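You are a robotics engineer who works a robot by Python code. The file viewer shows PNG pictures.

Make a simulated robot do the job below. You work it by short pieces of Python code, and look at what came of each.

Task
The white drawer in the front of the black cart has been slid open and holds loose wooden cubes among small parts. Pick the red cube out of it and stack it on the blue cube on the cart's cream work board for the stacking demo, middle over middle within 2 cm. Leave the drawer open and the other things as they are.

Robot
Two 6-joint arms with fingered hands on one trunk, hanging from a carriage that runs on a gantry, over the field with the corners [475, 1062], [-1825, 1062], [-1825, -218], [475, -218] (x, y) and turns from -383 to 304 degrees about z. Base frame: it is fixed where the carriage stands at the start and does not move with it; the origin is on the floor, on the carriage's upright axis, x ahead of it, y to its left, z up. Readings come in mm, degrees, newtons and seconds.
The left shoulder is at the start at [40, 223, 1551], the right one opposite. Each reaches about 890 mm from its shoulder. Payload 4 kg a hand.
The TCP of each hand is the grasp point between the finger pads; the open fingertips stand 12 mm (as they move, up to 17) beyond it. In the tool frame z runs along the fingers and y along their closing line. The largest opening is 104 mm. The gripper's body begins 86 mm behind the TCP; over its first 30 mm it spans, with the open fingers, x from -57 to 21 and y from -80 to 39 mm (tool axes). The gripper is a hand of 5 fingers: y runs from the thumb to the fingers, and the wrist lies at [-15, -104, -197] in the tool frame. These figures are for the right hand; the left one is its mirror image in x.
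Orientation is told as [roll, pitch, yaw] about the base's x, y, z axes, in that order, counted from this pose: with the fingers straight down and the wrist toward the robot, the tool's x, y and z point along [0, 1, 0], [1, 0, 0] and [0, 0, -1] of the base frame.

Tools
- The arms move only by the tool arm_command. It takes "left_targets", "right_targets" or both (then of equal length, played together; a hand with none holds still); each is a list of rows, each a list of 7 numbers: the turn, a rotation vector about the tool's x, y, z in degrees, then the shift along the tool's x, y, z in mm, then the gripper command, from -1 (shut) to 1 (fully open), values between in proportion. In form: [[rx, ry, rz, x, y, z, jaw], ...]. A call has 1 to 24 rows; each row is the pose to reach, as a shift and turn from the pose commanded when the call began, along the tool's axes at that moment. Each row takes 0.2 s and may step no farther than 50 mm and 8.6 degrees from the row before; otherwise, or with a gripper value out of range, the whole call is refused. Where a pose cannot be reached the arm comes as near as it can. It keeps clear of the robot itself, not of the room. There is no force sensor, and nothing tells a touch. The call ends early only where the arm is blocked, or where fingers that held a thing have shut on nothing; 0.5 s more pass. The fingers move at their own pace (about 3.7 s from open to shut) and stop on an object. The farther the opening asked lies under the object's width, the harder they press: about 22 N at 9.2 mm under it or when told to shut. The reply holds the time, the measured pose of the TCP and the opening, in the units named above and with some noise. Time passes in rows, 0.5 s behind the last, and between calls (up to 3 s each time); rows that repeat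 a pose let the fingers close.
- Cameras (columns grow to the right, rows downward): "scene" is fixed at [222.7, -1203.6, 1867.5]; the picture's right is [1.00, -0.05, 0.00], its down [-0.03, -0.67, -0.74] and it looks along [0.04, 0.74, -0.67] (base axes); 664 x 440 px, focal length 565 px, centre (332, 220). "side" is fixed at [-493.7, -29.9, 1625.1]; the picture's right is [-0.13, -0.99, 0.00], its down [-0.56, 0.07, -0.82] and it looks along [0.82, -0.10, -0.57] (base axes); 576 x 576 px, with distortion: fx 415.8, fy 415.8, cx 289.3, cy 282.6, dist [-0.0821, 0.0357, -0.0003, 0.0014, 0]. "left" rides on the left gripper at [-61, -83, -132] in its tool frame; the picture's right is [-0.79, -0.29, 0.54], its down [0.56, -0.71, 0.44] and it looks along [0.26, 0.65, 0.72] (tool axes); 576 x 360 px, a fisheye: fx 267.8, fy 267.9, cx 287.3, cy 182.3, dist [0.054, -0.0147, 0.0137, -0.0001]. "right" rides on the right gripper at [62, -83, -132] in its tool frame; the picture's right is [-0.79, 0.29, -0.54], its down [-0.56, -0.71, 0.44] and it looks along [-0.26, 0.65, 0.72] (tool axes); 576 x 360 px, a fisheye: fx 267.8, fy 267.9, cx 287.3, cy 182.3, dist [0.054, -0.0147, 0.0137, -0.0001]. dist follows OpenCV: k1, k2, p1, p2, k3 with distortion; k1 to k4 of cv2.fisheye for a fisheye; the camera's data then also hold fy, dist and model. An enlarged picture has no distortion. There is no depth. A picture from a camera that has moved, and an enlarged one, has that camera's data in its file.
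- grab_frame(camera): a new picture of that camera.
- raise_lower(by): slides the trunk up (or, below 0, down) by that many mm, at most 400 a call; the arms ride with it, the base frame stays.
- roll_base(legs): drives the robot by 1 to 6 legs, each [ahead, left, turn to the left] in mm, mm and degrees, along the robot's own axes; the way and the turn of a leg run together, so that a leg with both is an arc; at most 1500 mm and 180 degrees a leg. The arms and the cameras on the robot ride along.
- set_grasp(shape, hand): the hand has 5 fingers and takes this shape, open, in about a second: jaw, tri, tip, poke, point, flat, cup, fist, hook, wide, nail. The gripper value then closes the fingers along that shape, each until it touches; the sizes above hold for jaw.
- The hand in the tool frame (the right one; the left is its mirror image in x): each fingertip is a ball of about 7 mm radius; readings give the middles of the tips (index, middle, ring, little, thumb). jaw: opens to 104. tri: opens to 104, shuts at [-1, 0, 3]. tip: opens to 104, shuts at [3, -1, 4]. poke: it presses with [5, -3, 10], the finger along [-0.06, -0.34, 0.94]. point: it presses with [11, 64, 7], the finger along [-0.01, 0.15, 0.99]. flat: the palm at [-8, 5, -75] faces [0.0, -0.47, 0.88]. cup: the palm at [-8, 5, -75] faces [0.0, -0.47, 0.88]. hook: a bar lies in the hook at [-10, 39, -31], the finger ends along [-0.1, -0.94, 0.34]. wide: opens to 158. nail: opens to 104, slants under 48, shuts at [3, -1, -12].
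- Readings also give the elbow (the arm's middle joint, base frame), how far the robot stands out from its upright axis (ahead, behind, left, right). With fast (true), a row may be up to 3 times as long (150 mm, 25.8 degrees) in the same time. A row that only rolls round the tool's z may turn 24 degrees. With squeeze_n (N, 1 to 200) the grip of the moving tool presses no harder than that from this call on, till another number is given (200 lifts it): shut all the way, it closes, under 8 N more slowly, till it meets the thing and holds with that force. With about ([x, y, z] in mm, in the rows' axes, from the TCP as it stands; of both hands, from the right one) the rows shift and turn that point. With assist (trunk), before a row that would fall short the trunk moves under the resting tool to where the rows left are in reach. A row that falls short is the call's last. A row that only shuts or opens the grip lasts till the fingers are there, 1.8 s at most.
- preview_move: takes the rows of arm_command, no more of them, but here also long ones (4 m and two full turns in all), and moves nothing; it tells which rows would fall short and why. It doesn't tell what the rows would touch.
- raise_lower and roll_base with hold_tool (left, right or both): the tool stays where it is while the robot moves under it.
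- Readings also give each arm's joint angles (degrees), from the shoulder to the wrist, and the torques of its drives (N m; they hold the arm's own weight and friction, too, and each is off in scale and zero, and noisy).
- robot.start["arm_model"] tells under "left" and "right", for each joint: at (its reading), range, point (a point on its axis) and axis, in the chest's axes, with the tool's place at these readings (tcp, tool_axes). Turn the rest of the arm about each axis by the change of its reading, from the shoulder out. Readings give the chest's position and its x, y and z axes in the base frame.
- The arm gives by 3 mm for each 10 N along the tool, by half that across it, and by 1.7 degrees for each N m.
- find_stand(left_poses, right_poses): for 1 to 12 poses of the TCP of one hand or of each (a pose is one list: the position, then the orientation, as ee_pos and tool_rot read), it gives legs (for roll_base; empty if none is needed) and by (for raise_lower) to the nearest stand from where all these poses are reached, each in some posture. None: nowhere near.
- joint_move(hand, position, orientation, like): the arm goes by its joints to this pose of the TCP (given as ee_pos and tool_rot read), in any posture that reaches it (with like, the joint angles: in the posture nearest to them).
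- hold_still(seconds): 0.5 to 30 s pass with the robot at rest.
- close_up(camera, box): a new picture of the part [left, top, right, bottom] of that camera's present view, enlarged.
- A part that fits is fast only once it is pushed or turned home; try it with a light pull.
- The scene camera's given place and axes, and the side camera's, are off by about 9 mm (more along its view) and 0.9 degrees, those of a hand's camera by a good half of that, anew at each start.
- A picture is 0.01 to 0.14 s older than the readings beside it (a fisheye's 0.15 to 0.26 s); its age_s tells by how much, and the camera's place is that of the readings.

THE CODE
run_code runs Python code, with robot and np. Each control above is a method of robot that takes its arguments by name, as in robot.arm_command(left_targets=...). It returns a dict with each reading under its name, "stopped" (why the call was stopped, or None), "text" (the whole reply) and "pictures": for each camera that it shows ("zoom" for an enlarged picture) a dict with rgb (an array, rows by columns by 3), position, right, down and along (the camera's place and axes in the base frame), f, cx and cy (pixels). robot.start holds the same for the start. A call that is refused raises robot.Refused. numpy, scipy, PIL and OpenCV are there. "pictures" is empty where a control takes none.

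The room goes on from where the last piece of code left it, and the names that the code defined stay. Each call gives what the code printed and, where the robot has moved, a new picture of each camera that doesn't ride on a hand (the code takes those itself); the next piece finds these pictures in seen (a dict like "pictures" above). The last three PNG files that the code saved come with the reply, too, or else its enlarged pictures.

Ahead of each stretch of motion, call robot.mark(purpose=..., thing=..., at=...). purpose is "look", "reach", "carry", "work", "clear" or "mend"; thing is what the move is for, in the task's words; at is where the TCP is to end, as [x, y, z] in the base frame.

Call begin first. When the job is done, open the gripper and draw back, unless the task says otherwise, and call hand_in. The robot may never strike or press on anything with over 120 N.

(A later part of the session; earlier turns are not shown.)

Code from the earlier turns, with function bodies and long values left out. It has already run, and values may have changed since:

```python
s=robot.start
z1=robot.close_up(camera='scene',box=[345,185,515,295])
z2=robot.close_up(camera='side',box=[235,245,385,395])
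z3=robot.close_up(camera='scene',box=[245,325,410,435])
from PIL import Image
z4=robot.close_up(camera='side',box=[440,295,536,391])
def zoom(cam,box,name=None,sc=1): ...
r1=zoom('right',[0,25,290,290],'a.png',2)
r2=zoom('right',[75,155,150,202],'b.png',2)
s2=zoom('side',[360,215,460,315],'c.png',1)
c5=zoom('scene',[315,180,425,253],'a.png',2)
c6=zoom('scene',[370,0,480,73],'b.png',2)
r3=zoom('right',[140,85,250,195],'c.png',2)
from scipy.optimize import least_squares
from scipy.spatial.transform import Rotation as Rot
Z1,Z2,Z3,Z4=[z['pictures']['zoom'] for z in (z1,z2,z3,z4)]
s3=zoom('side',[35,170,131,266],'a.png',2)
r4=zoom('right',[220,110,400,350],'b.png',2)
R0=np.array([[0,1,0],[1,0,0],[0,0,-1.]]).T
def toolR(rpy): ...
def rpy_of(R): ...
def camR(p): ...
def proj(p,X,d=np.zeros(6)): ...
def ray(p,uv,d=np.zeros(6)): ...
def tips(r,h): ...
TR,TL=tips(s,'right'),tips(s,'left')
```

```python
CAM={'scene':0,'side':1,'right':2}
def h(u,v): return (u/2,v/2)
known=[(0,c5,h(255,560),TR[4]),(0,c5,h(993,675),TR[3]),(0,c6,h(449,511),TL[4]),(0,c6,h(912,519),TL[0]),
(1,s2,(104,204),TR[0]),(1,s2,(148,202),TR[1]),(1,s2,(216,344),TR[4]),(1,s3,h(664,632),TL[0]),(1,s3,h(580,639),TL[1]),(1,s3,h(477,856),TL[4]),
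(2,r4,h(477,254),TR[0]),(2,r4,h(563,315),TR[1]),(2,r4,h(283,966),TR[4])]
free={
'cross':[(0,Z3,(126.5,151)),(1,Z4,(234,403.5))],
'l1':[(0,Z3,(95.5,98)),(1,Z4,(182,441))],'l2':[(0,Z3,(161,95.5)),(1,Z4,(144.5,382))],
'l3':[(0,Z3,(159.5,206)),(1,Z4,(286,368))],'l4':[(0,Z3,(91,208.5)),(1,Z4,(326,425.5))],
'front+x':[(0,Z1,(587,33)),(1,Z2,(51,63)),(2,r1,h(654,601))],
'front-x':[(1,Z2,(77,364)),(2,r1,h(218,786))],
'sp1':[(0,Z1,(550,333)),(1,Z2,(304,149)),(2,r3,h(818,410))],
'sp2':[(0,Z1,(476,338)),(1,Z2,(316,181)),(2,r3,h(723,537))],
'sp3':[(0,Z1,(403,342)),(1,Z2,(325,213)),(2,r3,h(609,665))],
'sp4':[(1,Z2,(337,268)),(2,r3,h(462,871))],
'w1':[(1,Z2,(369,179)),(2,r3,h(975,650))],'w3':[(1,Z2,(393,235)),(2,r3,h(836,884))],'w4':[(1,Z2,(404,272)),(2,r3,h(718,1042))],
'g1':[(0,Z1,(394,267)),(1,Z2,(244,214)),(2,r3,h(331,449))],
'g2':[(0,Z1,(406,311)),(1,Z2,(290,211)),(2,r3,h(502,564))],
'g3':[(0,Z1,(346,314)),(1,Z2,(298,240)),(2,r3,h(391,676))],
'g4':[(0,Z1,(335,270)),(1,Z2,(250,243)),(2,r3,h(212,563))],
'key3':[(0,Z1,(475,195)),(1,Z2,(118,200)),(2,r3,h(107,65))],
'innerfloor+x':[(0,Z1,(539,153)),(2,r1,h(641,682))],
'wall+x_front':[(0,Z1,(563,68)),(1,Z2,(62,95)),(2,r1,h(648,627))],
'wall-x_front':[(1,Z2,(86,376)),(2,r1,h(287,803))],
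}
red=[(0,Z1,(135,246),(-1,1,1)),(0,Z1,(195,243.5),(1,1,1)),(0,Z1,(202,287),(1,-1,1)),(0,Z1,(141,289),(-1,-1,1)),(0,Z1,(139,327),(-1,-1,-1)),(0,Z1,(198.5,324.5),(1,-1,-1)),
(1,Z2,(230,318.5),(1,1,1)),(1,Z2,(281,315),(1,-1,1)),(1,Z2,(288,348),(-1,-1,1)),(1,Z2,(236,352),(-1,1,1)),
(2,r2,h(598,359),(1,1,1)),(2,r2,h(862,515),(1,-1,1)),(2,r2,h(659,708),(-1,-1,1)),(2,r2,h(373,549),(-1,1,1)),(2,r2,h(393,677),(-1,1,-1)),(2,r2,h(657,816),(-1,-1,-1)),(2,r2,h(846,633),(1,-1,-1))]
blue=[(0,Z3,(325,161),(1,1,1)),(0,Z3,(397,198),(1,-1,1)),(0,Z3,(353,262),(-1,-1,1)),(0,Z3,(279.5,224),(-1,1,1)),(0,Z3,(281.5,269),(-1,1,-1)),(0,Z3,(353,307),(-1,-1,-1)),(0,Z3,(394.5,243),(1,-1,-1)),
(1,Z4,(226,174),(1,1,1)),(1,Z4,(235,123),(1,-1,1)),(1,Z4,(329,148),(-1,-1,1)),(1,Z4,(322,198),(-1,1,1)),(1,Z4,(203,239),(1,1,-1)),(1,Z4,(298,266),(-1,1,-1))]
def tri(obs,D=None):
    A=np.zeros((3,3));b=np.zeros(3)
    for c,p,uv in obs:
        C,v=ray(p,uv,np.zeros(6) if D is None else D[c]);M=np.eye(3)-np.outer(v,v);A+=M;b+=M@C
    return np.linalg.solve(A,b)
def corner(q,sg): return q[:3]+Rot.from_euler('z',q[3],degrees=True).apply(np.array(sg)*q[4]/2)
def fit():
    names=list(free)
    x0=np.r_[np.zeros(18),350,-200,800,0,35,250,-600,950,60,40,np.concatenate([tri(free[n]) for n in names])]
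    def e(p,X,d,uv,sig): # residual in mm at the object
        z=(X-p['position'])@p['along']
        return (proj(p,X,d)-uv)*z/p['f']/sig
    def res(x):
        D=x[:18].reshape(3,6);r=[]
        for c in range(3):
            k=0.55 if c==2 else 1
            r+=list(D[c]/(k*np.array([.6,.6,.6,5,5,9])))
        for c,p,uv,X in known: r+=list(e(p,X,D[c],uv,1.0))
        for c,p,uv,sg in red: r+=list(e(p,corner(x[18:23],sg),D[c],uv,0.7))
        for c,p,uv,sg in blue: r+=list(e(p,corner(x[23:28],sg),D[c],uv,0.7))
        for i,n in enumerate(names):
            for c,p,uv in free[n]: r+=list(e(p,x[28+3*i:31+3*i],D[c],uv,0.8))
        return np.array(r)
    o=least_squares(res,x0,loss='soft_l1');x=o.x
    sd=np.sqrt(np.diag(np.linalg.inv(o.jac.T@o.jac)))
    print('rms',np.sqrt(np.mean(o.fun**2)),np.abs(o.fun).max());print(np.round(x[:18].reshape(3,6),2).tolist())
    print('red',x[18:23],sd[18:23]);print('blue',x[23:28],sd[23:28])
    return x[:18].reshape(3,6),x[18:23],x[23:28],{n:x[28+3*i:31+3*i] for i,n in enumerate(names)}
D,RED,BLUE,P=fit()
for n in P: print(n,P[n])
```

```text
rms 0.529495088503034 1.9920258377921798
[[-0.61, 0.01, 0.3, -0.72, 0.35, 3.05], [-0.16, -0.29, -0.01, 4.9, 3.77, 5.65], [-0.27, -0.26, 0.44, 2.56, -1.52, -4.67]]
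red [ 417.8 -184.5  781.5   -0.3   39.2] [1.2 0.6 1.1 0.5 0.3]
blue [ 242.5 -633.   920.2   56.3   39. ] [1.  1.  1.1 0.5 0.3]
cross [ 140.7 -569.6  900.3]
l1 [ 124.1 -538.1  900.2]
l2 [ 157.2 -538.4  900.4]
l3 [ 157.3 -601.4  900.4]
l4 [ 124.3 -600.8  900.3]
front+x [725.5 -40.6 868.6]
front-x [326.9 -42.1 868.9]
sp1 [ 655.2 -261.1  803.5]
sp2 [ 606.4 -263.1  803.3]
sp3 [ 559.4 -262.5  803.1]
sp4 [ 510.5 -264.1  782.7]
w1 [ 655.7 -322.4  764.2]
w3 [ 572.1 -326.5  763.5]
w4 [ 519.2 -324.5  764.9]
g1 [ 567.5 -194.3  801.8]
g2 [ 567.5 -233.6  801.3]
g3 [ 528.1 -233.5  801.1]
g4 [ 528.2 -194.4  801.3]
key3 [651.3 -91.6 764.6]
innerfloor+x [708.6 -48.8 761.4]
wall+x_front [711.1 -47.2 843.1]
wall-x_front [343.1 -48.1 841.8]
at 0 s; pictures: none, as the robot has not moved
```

```python
SC=s['pictures']['scene']
print('cart corner',tri([(0,SC,(560,268)),(2,r1,h(898,728)),(1,s2,(0,118))],D))
def onz(p,uv,z,d):
    C,v=ray(p,uv,d);return C+v*(z-C[2])/v[2]
print(onz(SC,(170,284),905,D[0]),onz(SC,(370,277),905,D[0]),'key',onz(Z1,(310,275),765,D[0]),onz(Z1,(299,188),765,D[0]), 'wall',onz(Z1,(78,357),842,D[0]),onz(Z1,(59,357),842,D[0]),'tape',onz(r1,h(710,983),778,D[2]))
AM=s['arm_model']['right']
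def fk(q,chest=np.array([0,0,1550.2])):
    R=np.eye(3);t=np.zeros(3);pts=[]
    for i in range(7):
        a=np.array(AM['axis'][i]);p=np.array(AM['point'][i]);pts.append(R@p+t+chest)
        Ri=Rot.from_rotvec(a*np.radians(q[i]-AM['at'][i])).as_matrix()
        t=t+R@(p-Ri@p);R=R@Ri
    return R@np.array(AM['tcp'])+t+chest,R@np.array(AM['tool_axes']).T,pts
idx=[0,1,3,4,5,6]
lo=np.array(AM['range'])[idx,0];hi=np.array(AM['range'])[idx,1]
def ik(p,R,q0,chest=np.array([0,0,1550.2])):
    def f(x):
        q=np.zeros(7);q[idx]=x;a,b,_=fk(q,chest)
        return np.r_[a-p,300*Rot.from_matrix(b@R.T).as_rotvec()]
    o=least_squares(f,np.array(q0)[idx],bounds=(lo,hi));q=np.zeros(7);q[idx]=o.x
    return q,np.linalg.norm(o.fun)
q=np.array(s['right_joint angles'])
for p,y in [((360,-300,1060),0),((400,-220,1000),0),((418,-185,930),0),((418,-185,880),0),((418,-185,850),0),((418,-185,820),0),((418,-185,800),0),((418,-185,785),0),((418,-185,850),0),((418,-185,950),0),((400,-250,1010),-5),((330,-420,1020),-18),((250,-610,1010),-33),((242,-633,964),-33.7),((242,-633,1080),-33.7)]:
    q,e=ik(np.array(p),toolR([0,0,y]),q);print(p,q,round(e,1),fk(q)[2][3])
```

```text
cart corner [ 745.9 -395.6  941. ]
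[ -99.7 -356.4  905. ] [ 347.7 -360.2  905. ] key [ 520.1 -164.2  765. ] [527.  -78.3 765. ] wall [ 344.5 -298.2  842. ] [ 332.8 -297.6  842. ] tape [ 392.7 -344.5  778. ]
(360, -300, 1060) [-21.6   8.5   0.  123.2   4.9 -64.5   5.2] 0.0 [ -57.  -273.9 1222.6]
(400, -220, 1000) [-13.8 -10.3   0.  106.9  -7.8 -55.9  -3.6] 0.0 [ -11.2 -161.7 1214.1]
(418, -185, 930) [ -9.3 -12.9   0.   88.4 -13.3 -42.1   0.5] 0.0 [  15.4 -146.1 1214.4]
(418, -185, 880) [ -6.6 -10.9   0.   75.5 -14.9 -32.3   5.1] 0.0 [  31.5 -157.8 1211.1]
(418, -185, 850) [ -4.   -9.8   0.   66.2 -17.2 -25.8   9.1] 0.0 [  46.4 -164.2 1209.9]
(418, -185, 820) [ -0.6  -8.7   0.   54.7 -22.8 -18.1  16.4] 0.0 [  66.9 -170.7 1209.8]
(418, -185, 800) [  2.6  -7.6   0.   44.1 -33.9 -11.3  29.1] 0.0 [  85.6 -177.4 1210.9]
(418, -185, 785) [   5.6   -0.9    0.    31.2 -102.9   -0.8  102.4] 0.0 [ 103.8 -217.7 1210.8]
(418, -185, 850) [ -4.   -9.8   0.   66.2 -17.2 -25.8   9.1] 0.0 [  46.4 -164.2 1209.9]
(418, -185, 950) [-10.  -13.8   0.   92.9 -13.1 -45.8  -1. ] 0.0 [  11.6 -140.9 1215.9]
(400, -250, 1010) [-14.   -6.2   0.  108.5  -8.2 -57.5   3.6] 0.0 [ -13.2 -185.8 1210.9]
(330, -420, 1020) [-30.2  29.    0.  112.5   2.4 -48.7  39.2] 0.0 [ -85.3 -389.6 1274.8]
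(250, -610, 1010) [-51.4  60.3   0.   90.4 -11.8 -20.5  98.4] 0.0 [ -74.3 -521.8 1420.1]
(242, -633, 964) [-39.3  49.1   0.   80.2   1.6 -16.9  72.2] 0.0 [ -79.5 -483.  1356.7]
(242, -633, 1080) [-66.   79.9   0.   86.  -36.8 -18.9 146.4] 45.5 [  -3.1 -561.7 1497.9]
at 0 s; pictures: none, as the robot has not moved
```

```python
q0=np.array(s['right_joint angles'])
for dz in (40,0,-40,-60,-80):
    ch=np.array([0,0,1550.2+dz])
    print('dz',dz,'grasp',ik(np.array([418,-185,785]),toolR([0,0,0]),[-4,-10,0,66,-17,-26,9],ch))
    for y in (-33.7,0,56.3):
        q=q0
        for z in (1040,1000,964):
            q,e=ik(np.array([242,-633,z]),toolR([0,0,y]),q0,ch);print('   ',y,z,q,round(e,1))
c7=zoom('scene',[490,240,600,313],'a.png',2)
s4=zoom('side',[320,215,416,311],'b.png',2)
r5=zoom('right',[260,60,350,150],'c.png',2)
```

```text
dz 40 grasp (array([ 22.7,  -1.4,   0. ,  14.5,  96.5,   1.3, -96.9]), np.float64(0.5234758705096185))
    -33.7 1040 [-49.   58.5   0.   85.1 -10.  -16.6  95. ] 0.0
    -33.7 1000 [-38.4  48.3   0.   79.5   2.4 -16.8  70.4] 0.0
    -33.7 964 [-30.9  41.9   0.   72.1   8.3 -15.1  56.6] 0.0
    0 1040 [-48.   75.1   0.   82.5 141.7  -7.9 -66.9] 0.0
    0 1000 [-37.   60.8   0.   78.4 104.5 -14.4 -45.1] 0.0
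    0 964 [-27.6  53.4   0.   68.7 104.6 -20.9 -55. ] 0.0
    56.3 1040 [ -14.    61.4    0.    56.   114.   -68.4 -107.3] 0.0
    56.3 1000 [  -0.4   53.4    0.    40.1  102.8  -74.1 -114.7] 0.0
    56.3 964 [  12.6   48.4    0.    21.6   93.8  -75.3 -125. ] 10.6
dz 0 grasp (array([   5.6,   -0.9,    0. ,   31.2, -102.9,   -0.8,  102.4]), np.float64(2.457112241376817e-13))
    -33.7 1040 [-66.   78.2   0.   84.2 -43.6 -16.7 151.9] 9.4
    -33.7 1000 [-49.   58.5   0.   85.1 -10.  -16.6  95. ] 0.0
    -33.7 964 [-39.3  49.1   0.   80.2   1.6 -16.9  72.2] 0.0
    0 1040 [-57.7  71.3   0.   81.9  19.3  11.1  52.3] 14.1
    0 1000 [-48.   75.1   0.   82.5 141.7  -7.9 -66.9] 0.0
    0 964 [-38.1  61.8   0.   79.3 104.9 -13.5 -44.3] 0.0
    56.3 1040 [ -25.5   70.8    0.    64.9  126.8  -62.4 -105.7] 0.0
    56.3 1000 [ -14.    61.4    0.    56.   114.   -68.4 -107.3] 0.0
    56.3 964 [  -2.2   54.2    0.    42.3  104.1  -73.5 -113.5] 0.0
dz -40 grasp (array([ -1.2,  -8.9,   0. ,  56.8, -21.4, -19.5,  14.7]), np.float64(1.3508719129757464e-12))
    -33.7 1040 [-66.   79.9   0.   86.  -36.8 -18.9 146.4] 45.5
    -33.7 1000 [-66.   78.2   0.   84.2 -43.6 -16.7 151.9] 9.4
    -33.7 964 [-50.3  59.9   0.   85.4 -12.2 -16.4  98.9] 0.0
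    0 1040 [-59.7  75.9   0.   78.8  17.4  16.5  59.2] 44.2
    0 1000 [-57.7  71.3   0.   81.9  19.3  11.1  52.3] 14.1
    0 964 [-53.6  72.8   0.   89.5  87.1   0.6 -14.4] 3.9
    56.3 1040 [ -40.5   84.     0.    69.1  147.9  -56.  -112.2] 0.0
    56.3 1000 [ -25.5   70.8    0.    64.9  126.8  -62.4 -105.7] 0.0
    56.3 964 [ -15.2   62.3    0.    57.1  115.2  -67.8 -106.9] 0.0
dz -60 grasp (array([ -3.5,  -9.7,   0. ,  64.5, -17.8, -24.6,  10. ]), np.float64(3.545848512755931e-13))
    -33.7 1040 [-66.   80.7   0.   86.9 -33.9 -20.2 144.3] 63.5
    -33.7 1000 [-66.   79.    0.   85.1 -40.  -17.8 148.9] 27.4
    -33.7 964 [-59.9  70.6   0.   84.9 -32.9 -15.1 132.3] 0.0
    0 1040 [-59.8  77.4   0.   76.3  14.2  19.9  64.1] 59.3
    0 1000 [-59.   73.9   0.   80.7  19.2  13.6  55.2] 29.1
    0 964 [-56.3  68.9   0.   82.4  18.3   9.4  50.8] 2.4
    56.3 1040 [ -50.7   92.4    0.    67.7  164.   -55.3 -120.1] 3.1
    56.3 1000 [ -32.    76.7    0.    67.7  135.5  -59.1 -107.4] 0.0
    56.3 964 [ -20.8   66.8    0.    61.9  121.2  -64.8 -105.7] 0.0
dz -80 grasp (array([ -5.4, -10.4,   0. ,  71.1, -15.8, -29.2,   6.9]), np.float64(1.138017021034788e-12))
    -33.7 1040 [-65.6  81.3   0.   88.  -30.3 -21.7 141.1] 81.6
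    -33.7 1000 [-66.   79.9   0.   86.  -36.8 -18.9 146.4] 45.5
    -33.7 964 [-66.   78.4   0.   84.4 -42.9 -16.9 151.2] 13.0
    0 1040 [-59.4  78.6   0.   73.2  10.2  23.8  69.6] 74.0
    0 1000 [-59.7  75.9   0.   78.8  17.4  16.5  59.2] 44.2
    0 964 [-58.   71.9   0.   81.7  19.4  11.6  52.8] 17.1
    56.3 1040 [ -49.8   93.3    0.    65.8  164.   -58.7 -119.1] 14.6
    56.3 1000 [ -40.5   84.     0.    69.1  147.9  -56.  -112.2] 0.0
    56.3 964 [ -26.7   71.9    0.    65.6  128.3  -61.7 -105.9] 0.0
{'position': array([  222.7, -1203.6,  1867.5]), 'right': array([ 1., -0.,  0.]), 'down': array([-0. , -0.7, -0.7]), 'along': array([ 0. ,  0.7, -0.7]), 'f': 3405.9, 'cx': -951.8, 'cy': -120.5, 'age_s': 0.045, 'rgb': (440, 664, 3)}
{'position': array([-493.7,  -29.9, 1625.1]), 'right': array([-0.1, -1. ,  0. ]), 'down': array([-0.6,  0.1, -0.8]), 'along': array([ 0.8, -0.1, -0.6]), 'f': 2469.2, 'cx': -182.5, 'cy': 405.3, 'age_s': 0.047, 'rgb': (576, 576, 3)}
{'position': array([ 244.3, -320.5, 1221.8]), 'right': array([ 0.3, -0.8,  0.5]), 'down': array([-0.7, -0.6, -0.4]), 'along': array([ 0.6, -0.3, -0.7]), 'f': 1546.2, 'cx': 176.2, 'cy': 762.8, 'age_s': 0.239, 'rgb': (576, 576, 3)}
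at 0 s; pictures: a.png, b.png, c.png
```

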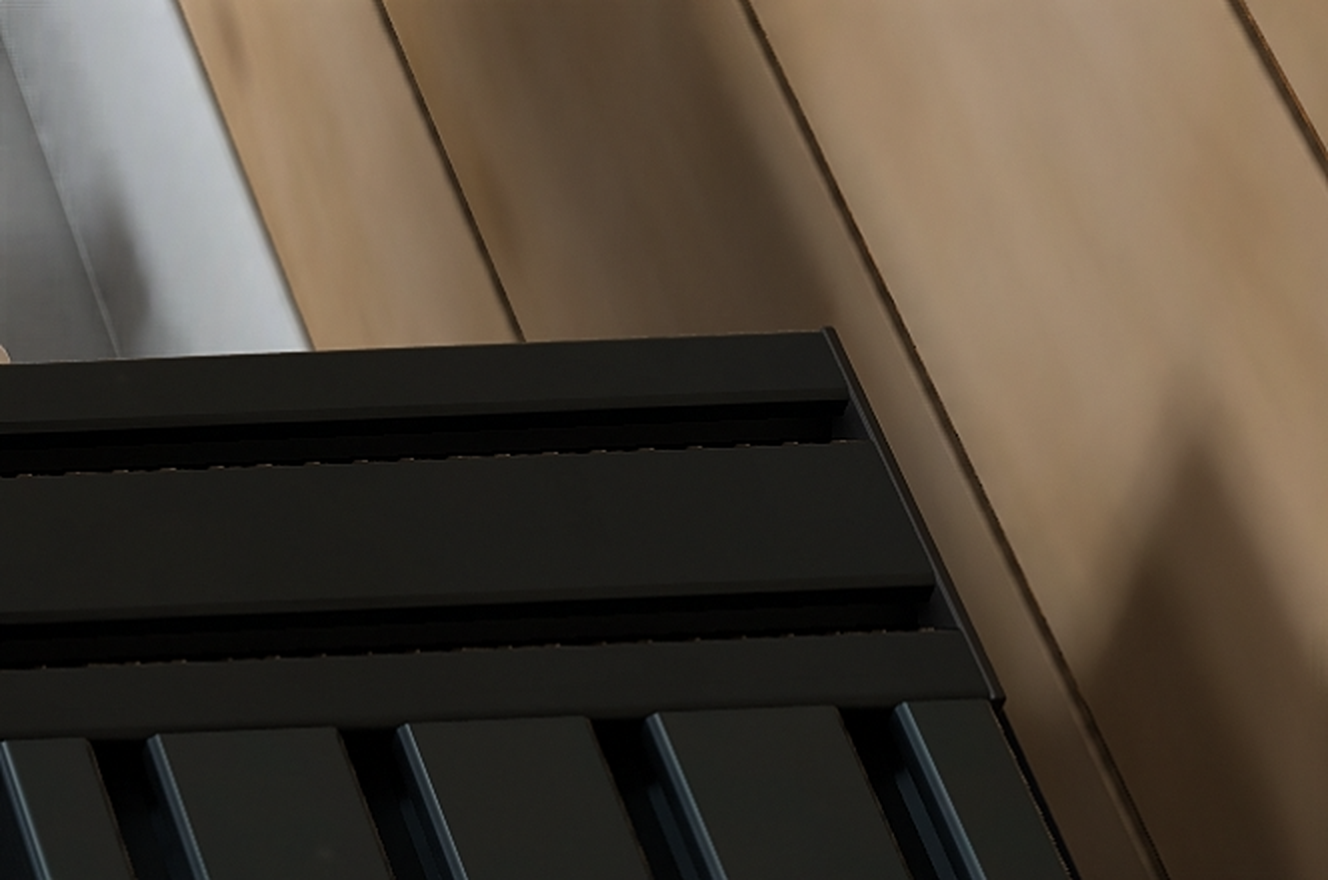

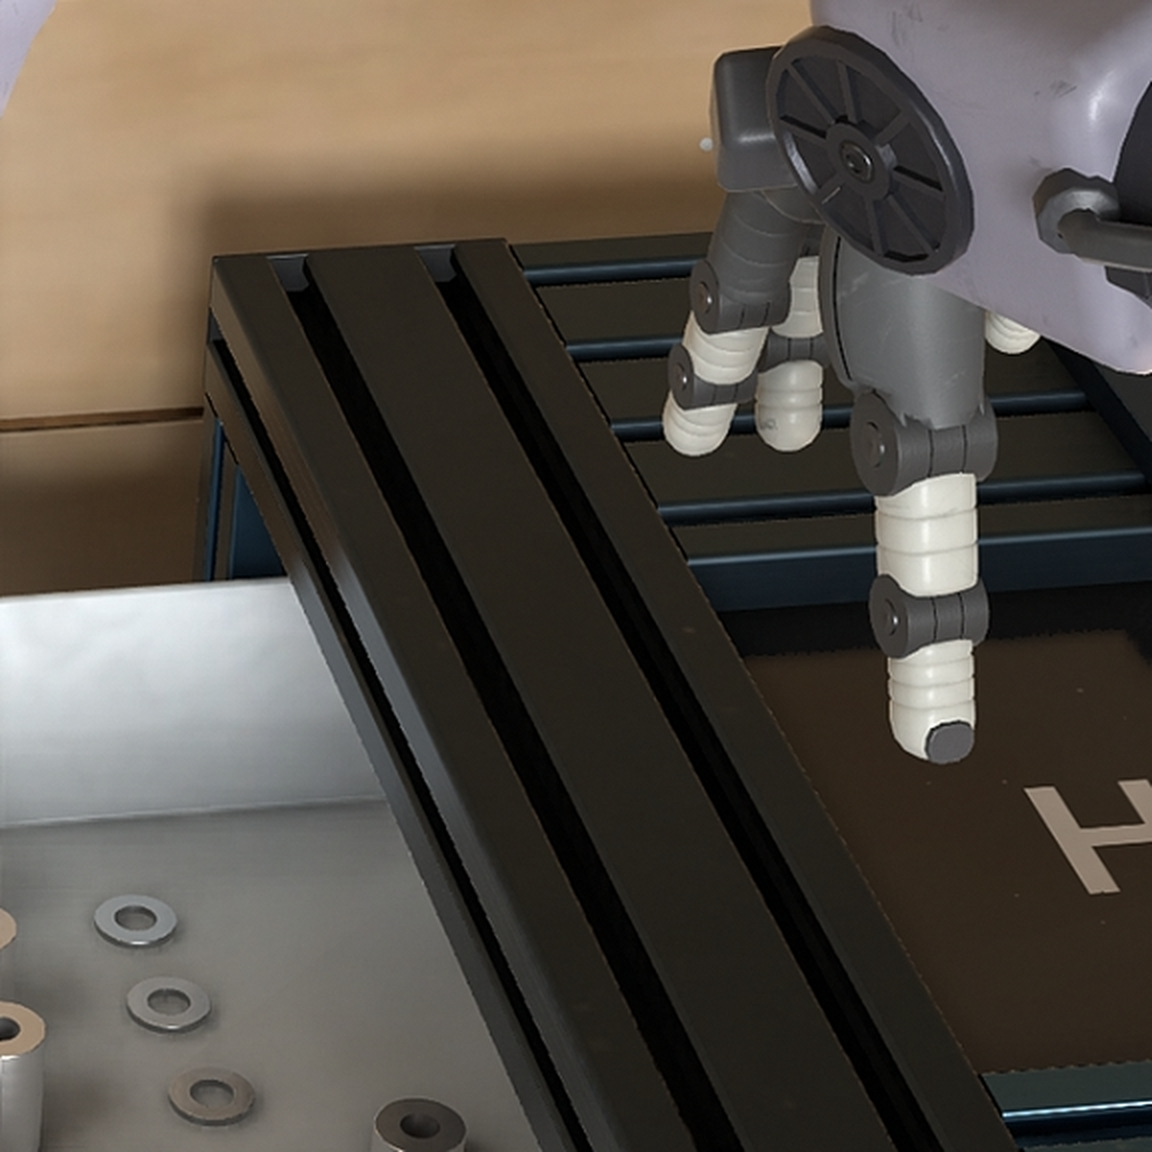

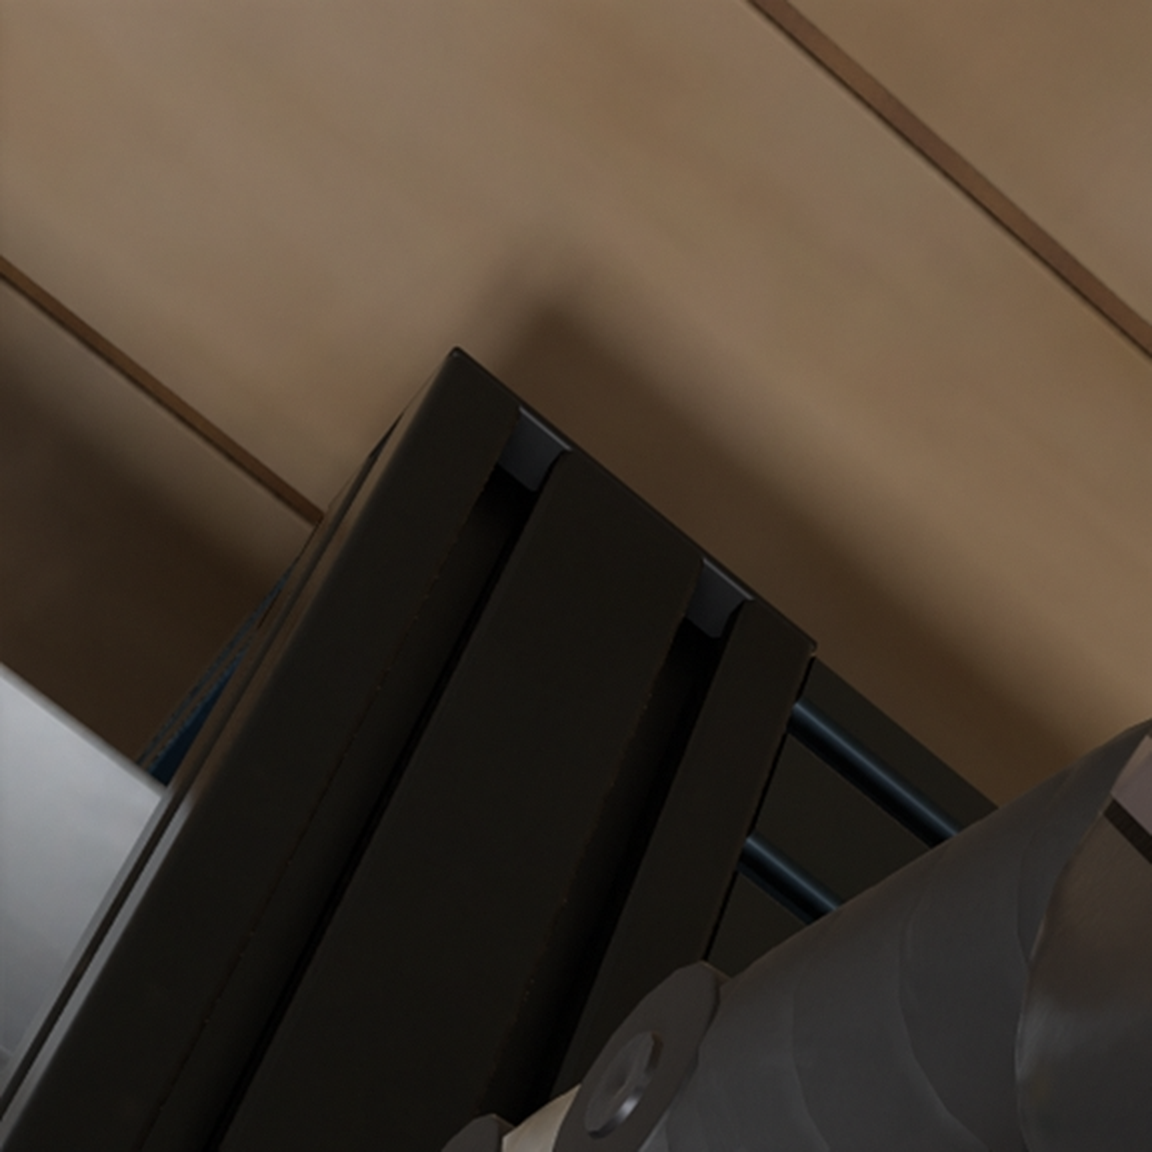

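```python
free['rail1']=[(0,c7,h(831,327)),(1,s4,h(214,256)),(2,r5,h(457,347))]
free['rail2']=[(0,c7,h(1004,698)),(1,s4,h(506,239)),(2,r5,h(817,645))]
D,RED,BLUE,P=fit();print(P['rail1'],P['rail2'])
for roll in (-20,-12,12,20):
    print('roll',roll);q=q0
    for p,y,k in [((360,-300,1060),0,.4),((400,-220,1000),0,.8),((418,-185,930),0,1),((418,-185,880),0,1),((418,-185,850),0,1),((418,-185,820),0,1),((418,-185,800),0,1),((418,-185,785),0,1),((418,-185,850),0,1),((418,-185,950),0,1),((400,-250,1000),-5,1),((330,-420,1010),-18,1),((290,-520,1010),-27,1),((242,-633,1000),-33,1),((242,-633,964),-33.7,1),((242,-633,1030),-33.7,1)]:
        q,e=ik(np.array(p),toolR([roll*k,0,y]),q);print('  ',p,q,round(e,1))
```

```text
rms 0.5277259741734753 2.0582449678131765
[[-0.69, 0.03, 0.25, -1.04, -1.2, 1.36], [-0.19, -0.27, 0.01, 4.38, 3.17, 5.39], [-0.29, -0.3, 0.5, 2.8, -1.47, -4.02]]
red [ 418.3 -184.4  780.9   -0.4   39.2] [1.1 0.6 1.  0.5 0.3]
blue [ 242.7 -633.2  919.7   56.3   39.1] [1.  1.  1.  0.5 0.3]
[ 777.1 -363.2  916.1] [ 777.4 -452.3  915.7]
roll -20
   (360, -300, 1060) [-20.5   0.6   0.  122.   -6.7 -64.5  -1.4] 0.0
   (400, -220, 1000) [-13.8 -19.1   0.  100.6 -32.7 -48.5  -3.1] 0.0
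   (418, -185, 930) [ -8.8 -19.    0.   77.5 -52.5 -36.3  18.3] 0.0
   (418, -185, 880) [ -5.4 -15.1   0.   63.4 -62.3 -30.   34.8] 0.0
   (418, -185, 850) [ -2.5 -12.6   0.   53.3 -71.9 -26.6  48.4] 0.0
   (418, -185, 820) [  1.6 -10.    0.   41.3 -85.5 -23.8  66.1] 0.0
   (418, -185, 800) [  5.4  -8.1   0.   31.7 -97.6 -22.8  81.1] 0.0
   (418, -185, 785) [   9.5   -6.6    0.    22.5 -109.1  -22.9   94.8] 0.0
   (418, -185, 850) [ -2.5 -12.6   0.   53.3 -71.9 -26.6  48.4] 0.0
   (418, -185, 950) [ -9.7 -20.6   0.   82.5 -50.  -38.8  13.1] 0.0
   (400, -250, 1000) [-12.9 -16.4   0.   98.3 -39.4 -49.3   5.6] 0.0
   (330, -420, 1010) [-23.   12.8   0.  106.9 -22.6 -57.3  27.2] 0.0
   (290, -520, 1010) [-30.5  32.    0.  103.8 -14.5 -55.9  48. ] 0.0
   (242, -633, 1000) [-39.5  49.    0.   91.9  -8.4 -43.1  67.9] 0.0
   (242, -633, 964) [-32.7  41.5   0.   83.9 -11.4 -39.6  62.4] 0.0
   (242, -633, 1030) [-46.8  57.8   0.   98.   -6.3 -46.1  77.3] 0.0
roll -12
   (360, -300, 1060) [-20.8   3.7   0.  122.7  -2.1 -64.9   1.1] 0.0
   (400, -220, 1000) [-13.7 -16.1   0.  103.6 -22.4 -51.9  -4.6] 0.0
   (418, -185, 930) [ -9.1 -17.4   0.   82.6 -35.9 -37.9   8.9] 0.0
   (418, -185, 880) [ -6.1 -14.2   0.   68.7 -43.1 -29.4  21.5] 0.0
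   (418, -185, 850) [ -3.5 -12.1   0.   58.5 -51.6 -23.9  33.5] 0.0
   (418, -185, 820) [  0.2  -9.4   0.   46.1 -67.4 -18.5  53. ] 0.0
   (418, -185, 800) [  3.4  -7.    0.   36.5 -84.6 -15.4  73. ] 0.0
   (418, -185, 785) [   6.7   -5.     0.    28.5 -101.6  -14.1   92. ] 0.0
   (418, -185, 850) [ -3.5 -12.1   0.   58.5 -51.6 -23.9  33.5] 0.0
   (418, -185, 950) [ -9.9 -18.7   0.   87.4 -34.3 -41.2   5.1] 0.0
   (400, -250, 1000) [-13.2 -13.    0.  102.4 -26.5 -52.4   3.1] 0.0
   (330, -420, 1010) [-25.4  18.4   0.  109.3 -12.3 -55.   30.9] 0.0
   (290, -520, 1010) [-34.6  38.2   0.  104.8  -7.3 -49.2  55.1] 0.0
   (242, -633, 1000) [-44.3  54.    0.   90.7  -5.8 -33.4  77.3] 0.0
   (242, -633, 964) [-36.   45.3   0.   83.5  -6.  -31.3  67.3] 0.0
   (242, -633, 1030) [-54.8  65.7   0.   95.7  -8.8 -34.7  95. ] 0.0
roll 12
   (360, -300, 1060) [-22.5  13.4   0.  123.4  11.8 -62.9   9.2] 0.0
   (400, -220, 1000) [-14.1  -3.5   0.  108.4   6.5 -57.4  -0.5] 0.0
   (418, -185, 930) [ -9.4  -6.7   0.   91.2   7.  -45.1  -2.6] 0.0
   (418, -185, 880) [ -6.4  -5.7   0.   79.    9.3 -35.8  -4.3] 0.0
   (418, -185, 850) [ -3.9  -5.1   0.   70.5  11.5 -30.   -6.1] 0.0
   (418, -185, 820) [ -0.4  -4.6   0.   60.7  14.8 -23.9  -9.2] 0.0
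   (418, -185, 800) [  2.7  -4.2   0.   53.1  18.7 -19.5 -12.8] 0.0
   (418, -185, 785) [  5.6  -3.8   0.   46.5  23.5 -16.  -17.4] 0.0
   (418, -185, 850) [ -3.9  -5.1   0.   70.5  11.5 -30.   -6.1] 0.0
   (418, -185, 950) [-10.1  -7.2   0.   95.6   6.2 -48.7  -2.2] 0.0
   (400, -250, 1000) [-15.1   2.3   0.  108.4   9.6 -55.3   7.7] 0.0
   (330, -420, 1010) [-33.4  36.    0.  109.1  15.8 -35.9  43. ] 0.0
   (290, -520, 1010) [-44.9  51.9   0.   98.7   3.2 -18.7  76.9] 0.0
   (242, -633, 1000) [-46.6  57.4   0.   76.9  -4.7   0.7  95. ] 7.0
   (242, -633, 964) [-40.2  51.3   0.   78.1  28.1  -5.4  55.6] 0.0
   (242, -633, 1030) [-49.9  62.9   0.   78.4  -9.2   0.1 105.9] 25.0
roll 20
   (360, -300, 1060) [-23.1  16.7   0.  123.3  16.4 -61.2  11.7] 0.0
   (400, -220, 1000) [-14.4   1.1   0.  108.6  16.  -56.9   1.8] 0.0
   (418, -185, 930) [ -9.2  -2.2   0.   91.4  20.2 -45.7  -3.8] 0.0
   (418, -185, 880) [ -6.   -1.7   0.   79.2  24.6 -37.4  -8.9] 0.0
   (418, -185, 850) [ -3.2  -1.3   0.   70.7  28.7 -32.4 -13.3] 0.0
   (418, -185, 820) [  0.6  -0.8   0.   60.9  34.9 -27.3 -20. ] 0.0
   (418, -185, 800) [  3.9  -0.3   0.   53.1  41.6 -23.9 -26.9] 0.0
   (418, -185, 785) [  7.2   0.3   0.   45.9  49.3 -21.4 -34.8] 0.0
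   (418, -185, 850) [ -3.2  -1.3   0.   70.7  28.7 -32.4 -13.3] 0.0
   (418, -185, 950) [-10.1  -2.5   0.   95.7  19.  -49.1  -2.3] 0.0
   (400, -250, 1000) [-15.9   8.    0.  108.1  21.7 -52.8   9.7] 0.0
   (330, -420, 1010) [-35.2  40.3   0.  107.2  26.8 -27.6  42.2] 0.0
   (290, -520, 1010) [-45.7  53.    0.   95.1   9.2  -8.3  77. ] 0.0
   (242, -633, 1000) [-49.2  60.1   0.   81.9  42.5   4.5  55.5] 0.0
   (242, -633, 964) [-39.1  61.1   0.   76.1 123.1  -6.7 -25.1] 0.0
   (242, -633, 1030) [-66.   82.3   0.   91.4 106.4  18.4  14.8] 2.3
at 0 s; pictures: none, as the robot has not moved
```

```python
from scipy.spatial.transform import Slerp
from math import comb
cmdP=np.array([328.4,-380.6,1088.6]);cmdR=toolR([0,0,0]);cmdJ=1.0
def bez(pts,n,ease=True):
    pts=np.array(pts,float);m=len(pts)-1;t=np.linspace(0,1,600)
    c=sum(comb(m,i)*((1-t)**(m-i)*t**i)[:,None]*pts[i] for i in range(m+1))
    L=np.r_[0,np.cumsum(np.linalg.norm(np.diff(c,axis=0),axis=1))]
    u=np.arange(1,n+1)/n
    if ease: u=u*u*(3-2*u)
    return np.stack([np.interp(u*L[-1],L,c[:,k]) for k in range(3)],1),u
def slerp(Ra,Rb,u): return Slerp([0,1],Rot.from_matrix([Ra,Rb]))(np.clip(u,0,1)).as_matrix()
def rows_of(ps,Rs,js):
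    return [[*map(float,Rot.from_matrix(cmdR.T@R).as_rotvec(degrees=True)),*map(float,cmdR.T@(p-cmdP)),float(j)] for p,R,j in zip(ps,Rs,js)]
def show(r):
    for k in ('stopped','clock','right_ee_pos','right_tool_rot','right_opening','right_fingertips','right_joint angles','right_joint torques','chest position'): print(k,r.get(k))
def go(ps,Rs,js,**kw):
    global cmdP,cmdR,cmdJ
    r=robot.arm_command(right_targets=rows_of(ps,Rs,js),**kw)
    cmdP,cmdR,cmdJ=np.array(ps[-1]),np.array(Rs[-1]),js[-1]
    show(r);print(r['text'][:300]);return r
def jaw(w): return w/104*2-1
RG=toolR([-12,0,0]);RP=toolR([-12,0,-33.5])
G=np.array([RED[0],RED[1],789.]);PRE=G+[0,0,75]
p1,u1=bez([cmdP,[G[0],G[1],1020],PRE],12);R1=slerp(cmdR,RG,u1*1.15)
p2,u2=bez([PRE,G],7)
print(robot.preview_move(right_targets=rows_of([*p1,*p2],[*R1]+[RG]*7,[0.4]*19))['text'])
B=np.array([BLUE[0],BLUE[1],968.])
p3,u3=bez([G,G+[0,0,200],G+[0,0,260],B+[0,60,90],B+[0,0,30]],18);R3=slerp(RG,RP,(u3-.2)/.7)
print(p3)
print(robot.preview_move(right_targets=rows_of([p1[5],PRE,G,*p3,B,B+[0,20,90]],[R1[5],RG,RG,*R3,RP,RP],[0.4]*23))['text'])
```

```text
right hand would fall short: row 7, 8, 9, 10, 11, 12, 13, 14, 15, 16, 17, 18, 19 (row 7: the arm would meet the robot's body; short by 32.0 mm and 1.0 degrees; another posture of the arm reaches the last pose; with assist the robot looks for a place from which the rows are in reach)
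right fingertips at the last pose, as now bent (base frame): [[476.0, -174.0, 784.0], [477.0, -195.0, 788.0], [477.0, -215.0, 796.0], [473.0, -234.0, 818.0], [359.0, -185.0, 787.0]]
[[ 418.3 -184.4  794.8]
 [ 418.3 -184.5  811.3]
 [ 418.1 -184.8  837.2]
 [ 417.3 -186.7  871. ]
 [ 414.4 -193.1  911. ]
 [ 406.6 -210.6  952.5]
 [ 392.1 -243.5  986.8]
 [ 373.2 -287.  1009.4]
 [ 352.6 -335.  1023. ]
 [ 331.8 -384.2 1030.4]
 [ 311.8 -432.8 1033.5]
 [ 293.1 -479.1 1033.3]
 [ 276.6 -521.9 1030.4]
 [ 262.7 -559.7 1025.3]
 [ 252.2 -591.2 1018.2]
 [ 245.6 -614.7 1009.9]
 [ 243.  -628.8 1001.8]
 [ 242.7 -633.2  998. ]]
right hand would fall short: row 2, 3, 4, 5, 6, 7, 8, 9, 10, 11, 23 (row 2: the arm would meet the robot's body; short by 142.0 mm and 5.0 degrees; the last pose is in reach with the trunk moved by 50.0 mm; with assist the robot looks for a place from which the rows are in reach)
right fingertips at the last pose, as now bent (base frame): [[296.0, -637.0, 1053.0], [286.0, -654.0, 1056.0], [275.0, -671.0, 1065.0], [261.0, -685.0, 1087.0], [193.0, -581.0, 1056.0]]
at 0 s; pictures: scene, side
```

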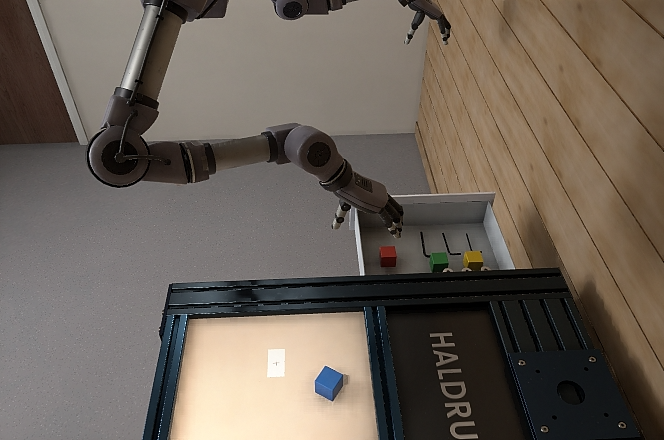

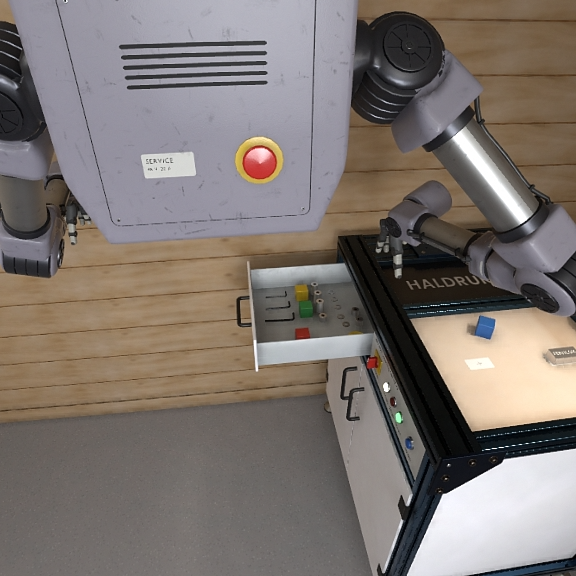

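```python
for roll in (0,8,15):
    Rg=toolR([roll,0,0]);R1=slerp(cmdR,Rg,u1*1.15)
    print(roll,robot.preview_move(right_targets=rows_of([*p1,*p2],[*R1]+[Rg]*7,[0.4]*19))['text'].split('\n')[0])
q=q0
for p,R in zip(p1,slerp(cmdR,RG,u1*1.15)):
    q,e=ik(p,R,q);print(q)
def evalstand(sx,sy,hd,dz,roll,verbose=False):
    Rz=Rot.from_euler('z',hd,degrees=True).as_matrix();q=q0;m=1e9
    for p,y in [((418,-185,930),0),((418,-185,850),0),((418,-185,815),0),((418,-185,789),0),((418,-185,900),0),((400,-250,980),-5),((330,-420,1000),-18),((242,-633,1000),-33),((242,-633,968),-33.7),((242,-633,1040),-33.7)]:
        q,e=ik(Rz.T@(np.array(p)-[sx,sy,dz]),Rz.T@toolR([roll,0,y]),q)
        if verbose: print(p,q,round(e,1))
        m=min(m,q[0]+66,(q[1]+6)*2,-q[5]-3,q[3]-15,164-abs(q[4]),172-abs(q[6]),100 if e<.1 else -e)
        if m<0 and not verbose: break
    return m
import itertools,time
t=time.time();out=[]
for a in itertools.product((-50,0,40),(0,50,100,150),(-20,-10,0,10),(0,),(-12,0,12)):
    out.append((round(evalstand(*a),1),a))
out.sort(reverse=True);print(time.time()-t)
for o in out[:20]:print(o)
```

```text
0 right hand would fall short: row 9 (row 9: the arm would meet the robot's body; short by 28.0 mm and 0.0 degrees; another posture of the arm reaches the last pose; with assist the robot looks for a place from which the rows are in reach)
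8 every row is in reach
15 every row is in reach
[-34.   37.5   0.  127.3  14.  -53.5  27.3]
[-29.9  29.1   0.  126.8  12.1 -58.3  20. ]
[-25.1  18.1   0.  125.2   7.5 -62.6  11.3]
[-21.    6.8   0.  121.8   0.9 -63.9   3.3]
[-17.8  -2.9   0.  116.5  -6.6 -61.5  -2.4]
[-15.4 -10.2   0.  109.1 -14.  -56.2  -4.5]
[-13.2 -14.4   0.  100.1 -21.1 -49.3  -2.6]
[-11.1 -16.    0.   90.1 -28.2 -42.2   2.9]
[ -8.9 -15.8   0.   79.9 -35.5 -35.8  10.9]
[ -6.8 -14.7   0.   71.5 -41.2 -31.   18.7]
[ -5.3 -13.6   0.   65.6 -45.4 -27.7  24.8]
[ -4.7 -13.1   0.   63.4 -47.2 -26.5  27.4]
6.8804566860198975
(np.float64(15.0), (40, 150, -10, 0, 0))
(np.float64(14.0), (40, 100, -10, 0, 12))
(np.float64(11.8), (0, 100, -10, 0, 12))
(np.float64(11.6), (0, 150, -10, 0, 0))
(np.float64(7.8), (-50, 150, 0, 0, 0))
(np.float64(6.1), (0, 150, 0, 0, 0))
(np.float64(5.9), (-50, 100, 0, 0, 12))
(np.float64(4.9), (-50, 100, 0, 0, 0))
(np.float64(3.6), (0, 100, 0, 0, -12))
(np.float64(3.5), (0, 100, 0, 0, 12))
(np.float64(3.1), (-50, 150, 10, 0, 0))
(np.float64(0.9), (-50, 50, 0, 0, 12))
(np.float64(0.6), (-50, 100, 0, 0, -12))
(np.float64(0.5), (40, 100, -10, 0, 0))
(np.float64(-0.1), (40, 150, 0, 0, -12))
(np.float64(-0.1), (-50, 0, 0, 0, 12))
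(np.float64(-0.4), (0, 100, -10, 0, 0))
(np.float64(-1.1), (40, 150, 10, 0, 0))
(np.float64(-1.2), (0, 50, 0, 0, 12))
(np.float64(-1.2), (-50, 100, -10, 0, 0))
at 0 s; pictures: scene, side
```

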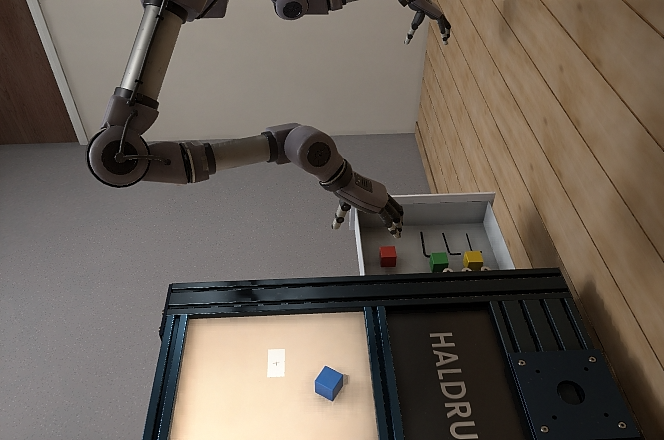

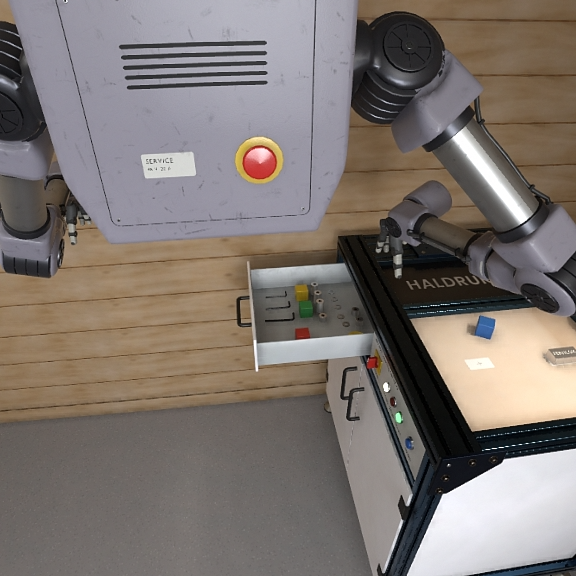

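```python
print('wall',onz(SC,(430,190),0,D[0]),onz(SC,(416,133),0,D[0]),onz(r1,h(0,492),0,D[2]),onz(r1,h(380,713),0,D[2]))
for a in [(0,150,-10,0,0),(0,150,0,0,0),(0,140,-10,0,5),(0,170,-10,0,0)]:
    print(a,evalstand(*a,verbose=True))
```

```text
wall [ 834.4 1004.5    0. ] [ 845.1 1521.    -0. ] [ 837.7 1339.6    0. ] [845.9 645.3   0. ]
(418, -185, 930) [ -0.3   0.7   0.   82.9   9.1 -46.4 -13.9] 0.0
(418, -185, 850) [  5.7   0.7   0.   60.7  13.1 -30.4 -19. ] 0.0
(418, -185, 815) [ 10.9   0.7   0.   46.9  17.9 -22.1 -24.4] 0.0
(418, -185, 789) [ 18.    1.1   0.   31.5  29.2 -14.6 -36.1] 0.0
(418, -185, 900) [  1.3   0.7   0.   75.5  10.1 -40.7 -15.3] 0.0
(400, -250, 980) [ -3.2  10.2   0.   93.4  13.5 -53.2  -5.5] 0.0
(330, -420, 1000) [-10.7  35.9   0.   90.1  28.8 -42.9  11.7] 0.0
(242, -633, 1000) [  0.5  50.8   0.   54.   63.5 -32.  -11.1] 0.0
(242, -633, 968) [  9.   46.7   0.   41.6  66.8 -30.8 -23.3] 0.0
(242, -633, 1040) [ -8.1  56.7   0.   65.   60.7 -32.1   2.6] 0.0
(0, 150, -10, 0, 0) 11.601292343892407
(418, -185, 930) [ -9.3   9.8   0.   89.3   9.9 -42.9  -0.2] 0.0
(418, -185, 850) [ -3.1   7.6   0.   68.1  12.4 -28.3  -6. ] 0.0
(418, -185, 815) [  1.4   6.9   0.   56.   15.9 -21.  -10.9] 0.0
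(418, -185, 789) [  6.4   6.6   0.   44.8  22.5 -15.1 -18.4] 0.0
(418, -185, 900) [ -7.5   8.9   0.   82.1  10.4 -37.7  -2. ] 0.0
(400, -250, 980) [-15.   21.8   0.   99.   14.3 -46.8  11.4] 0.0
(330, -420, 1000) [-31.   49.2   0.   92.5  21.8 -27.9  39.9] 0.0
(242, -633, 1000) [-24.9  61.1   0.   58.4  82.2 -17.   -4.3] 0.0
(242, -633, 968) [-13.6  55.5   0.   47.3  86.9 -20.8 -19.5] 0.0
(242, -633, 1040) [-40.5  69.7   0.   68.4  71.   -9.1  22. ] 0.0
(0, 150, 0, 0, 0) 6.058424637548306
(418, -185, 930) [ -0.1   1.9   0.   83.4  15.5 -48.  -14.5] 0.0
(418, -185, 850) [  6.1   1.7   0.   61.3  21.4 -32.9 -22.4] 0.0
(418, -185, 815) [ 11.4   1.8   0.   47.5  28.1 -25.3 -30.1] 0.0
(418, -185, 789) [ 18.9   2.5   0.   31.5  41.9 -18.6 -44.7] 0.0
(418, -185, 900) [  1.6   1.8   0.   76.   17.  -42.5 -16.8] 0.0
(400, -250, 980) [ -3.4  11.5   0.   93.8  19.6 -53.8  -5.2] 0.0
(330, -420, 1000) [-11.5  37.5   0.   90.6  35.8 -41.7  10.9] 0.0
(242, -633, 1000) [ -0.2  52.2   0.   53.5  73.6 -33.  -16. ] 0.0
(242, -633, 968) [  9.   47.9   0.   40.3  76.8 -33.1 -28.9] 0.0
(242, -633, 1040) [ -9.4  58.4   0.   65.1  71.  -31.5  -1.7] 0.0
(0, 140, -10, 0, 5) 15.393667193360784
(418, -185, 930) [  0.4   3.4   0.   82.1  12.2 -46.3 -14.4] 0.0
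(418, -185, 850) [  6.7   2.9   0.   59.7  16.8 -30.7 -21.1] 0.0
(418, -185, 815) [ 12.2   2.8   0.   45.5  22.8 -22.5 -28.1] 0.0
(418, -185, 789) [ 20.3   3.3   0.   28.5  37.8 -15.1 -43.9] 0.0
(418, -185, 900) [  2.1   3.2   0.   74.7  13.3 -40.7 -16.3] 0.0
(400, -250, 980) [ -2.6  13.1   0.   92.   16.6 -52.5  -5.7] 0.0
(330, -420, 1000) [ -9.4  37.8   0.   87.1  32.5 -41.7   9.2] 0.0
(242, -633, 1000) [  9.2  50.2   0.   43.1  69.1 -34.1 -23.6] 0.0
(242, -633, 968) [ 24.3  46.5   0.   21.1  75.3 -32.7 -44.6] 3.9
(242, -633, 1040) [ -1.3  55.7   0.   57.3  65.5 -34.3  -7.4] 0.0
(0, 170, -10, 0, 0) -3.9017714701531894
at 0 s; pictures: none, as the robot has not moved
```

```python
robot.mark(purpose='reach',thing='red cube',at=[float(v) for v in G])
r=robot.roll_base(legs=[[10,140,-8]]);show(r);print(r['robot x, y, heading'],r['left_ee_pos'])
r=robot.set_grasp(shape='tri',hand='right');show(r);print(r['robot x, y, heading'])
cmdP=np.array(r['right_ee_pos']);cmdR=toolR(r['right_tool_rot'])
RG=toolR([0,0,-0.4]);RP=toolR([0,0,-33.7])
p1,u1=bez([cmdP,[G[0],G[1],1000],PRE],11);R1=slerp(cmdR,RG,u1*1.15)
print(robot.preview_move(right_targets=rows_of([*p1,*p2],[*R1]+[RG]*7,[0.4]*18))['text'])
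R3=slerp(RG,RP,(u3-.2)/.7)
print(robot.preview_move(right_targets=rows_of([p1[5],PRE,G,*p3,B,B+[0,20,90]],[R1[5],RG,RG,*R3,RP,RP],[0.4]*23))['text'])
```

```text
stopped None
clock 1.6
right_ee_pos [291.1, -281.6, 1090.2]
right_tool_rot [0.0, -0.1, -7.9]
right_opening 103.6
right_fingertips [[10.9, 57.8, 3.8], [-10.3, 58.8, 4.6], [-31.6, 59.1, -0.6], [-54.8, 55.1, -17.8], [-0.1, -59.1, 2.4]]
right_joint angles [-35.9, 40.9, 0.0, 127.3, 14.3, -51.2, 30.5]
right_joint torques [1.01, 8.79, 0.32, 5.89, -1.16, 0.7, -0.05]
chest position [19.4, 139.2, 1550.6]
[16.6, 139.3, -7.7] [664.0, 479.8, 1089.3]
stopped None
clock 2.5
right_ee_pos [291.0, -281.3, 1090.2]
right_tool_rot [-0.1, 0.0, -7.9]
right_opening 104.1
right_fingertips [[10.9, 57.8, 3.8], [-10.3, 58.8, 4.6], [-26.7, -7.5, -50.9], [-41.7, -9.9, -55.2], [-0.1, -59.1, 2.4]]
right_joint angles [-35.9, 40.9, 0.0, 127.3, 14.3, -51.2, 30.6]
right_joint torques [1.07, 8.59, 0.28, 5.83, -1.12, 0.74, -0.04]
chest position [19.4, 139.6, 1550.6]
[16.7, 139.8, -7.7]
every row is in reach
right fingertips at the last pose, as now bent (base frame): [[478.0, -174.0, 785.0], [479.0, -195.0, 784.0], [412.0, -211.0, 839.0], [410.0, -227.0, 845.0], [361.0, -184.0, 786.0]]
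every row is in reach
right fingertips at the last pose, as now bent (base frame): [[299.0, -637.0, 1053.0], [288.0, -655.0, 1052.0], [224.0, -632.0, 1107.0], [213.0, -644.0, 1113.0], [196.0, -582.0, 1054.0]]
at 2 s; pictures: scene, side
```

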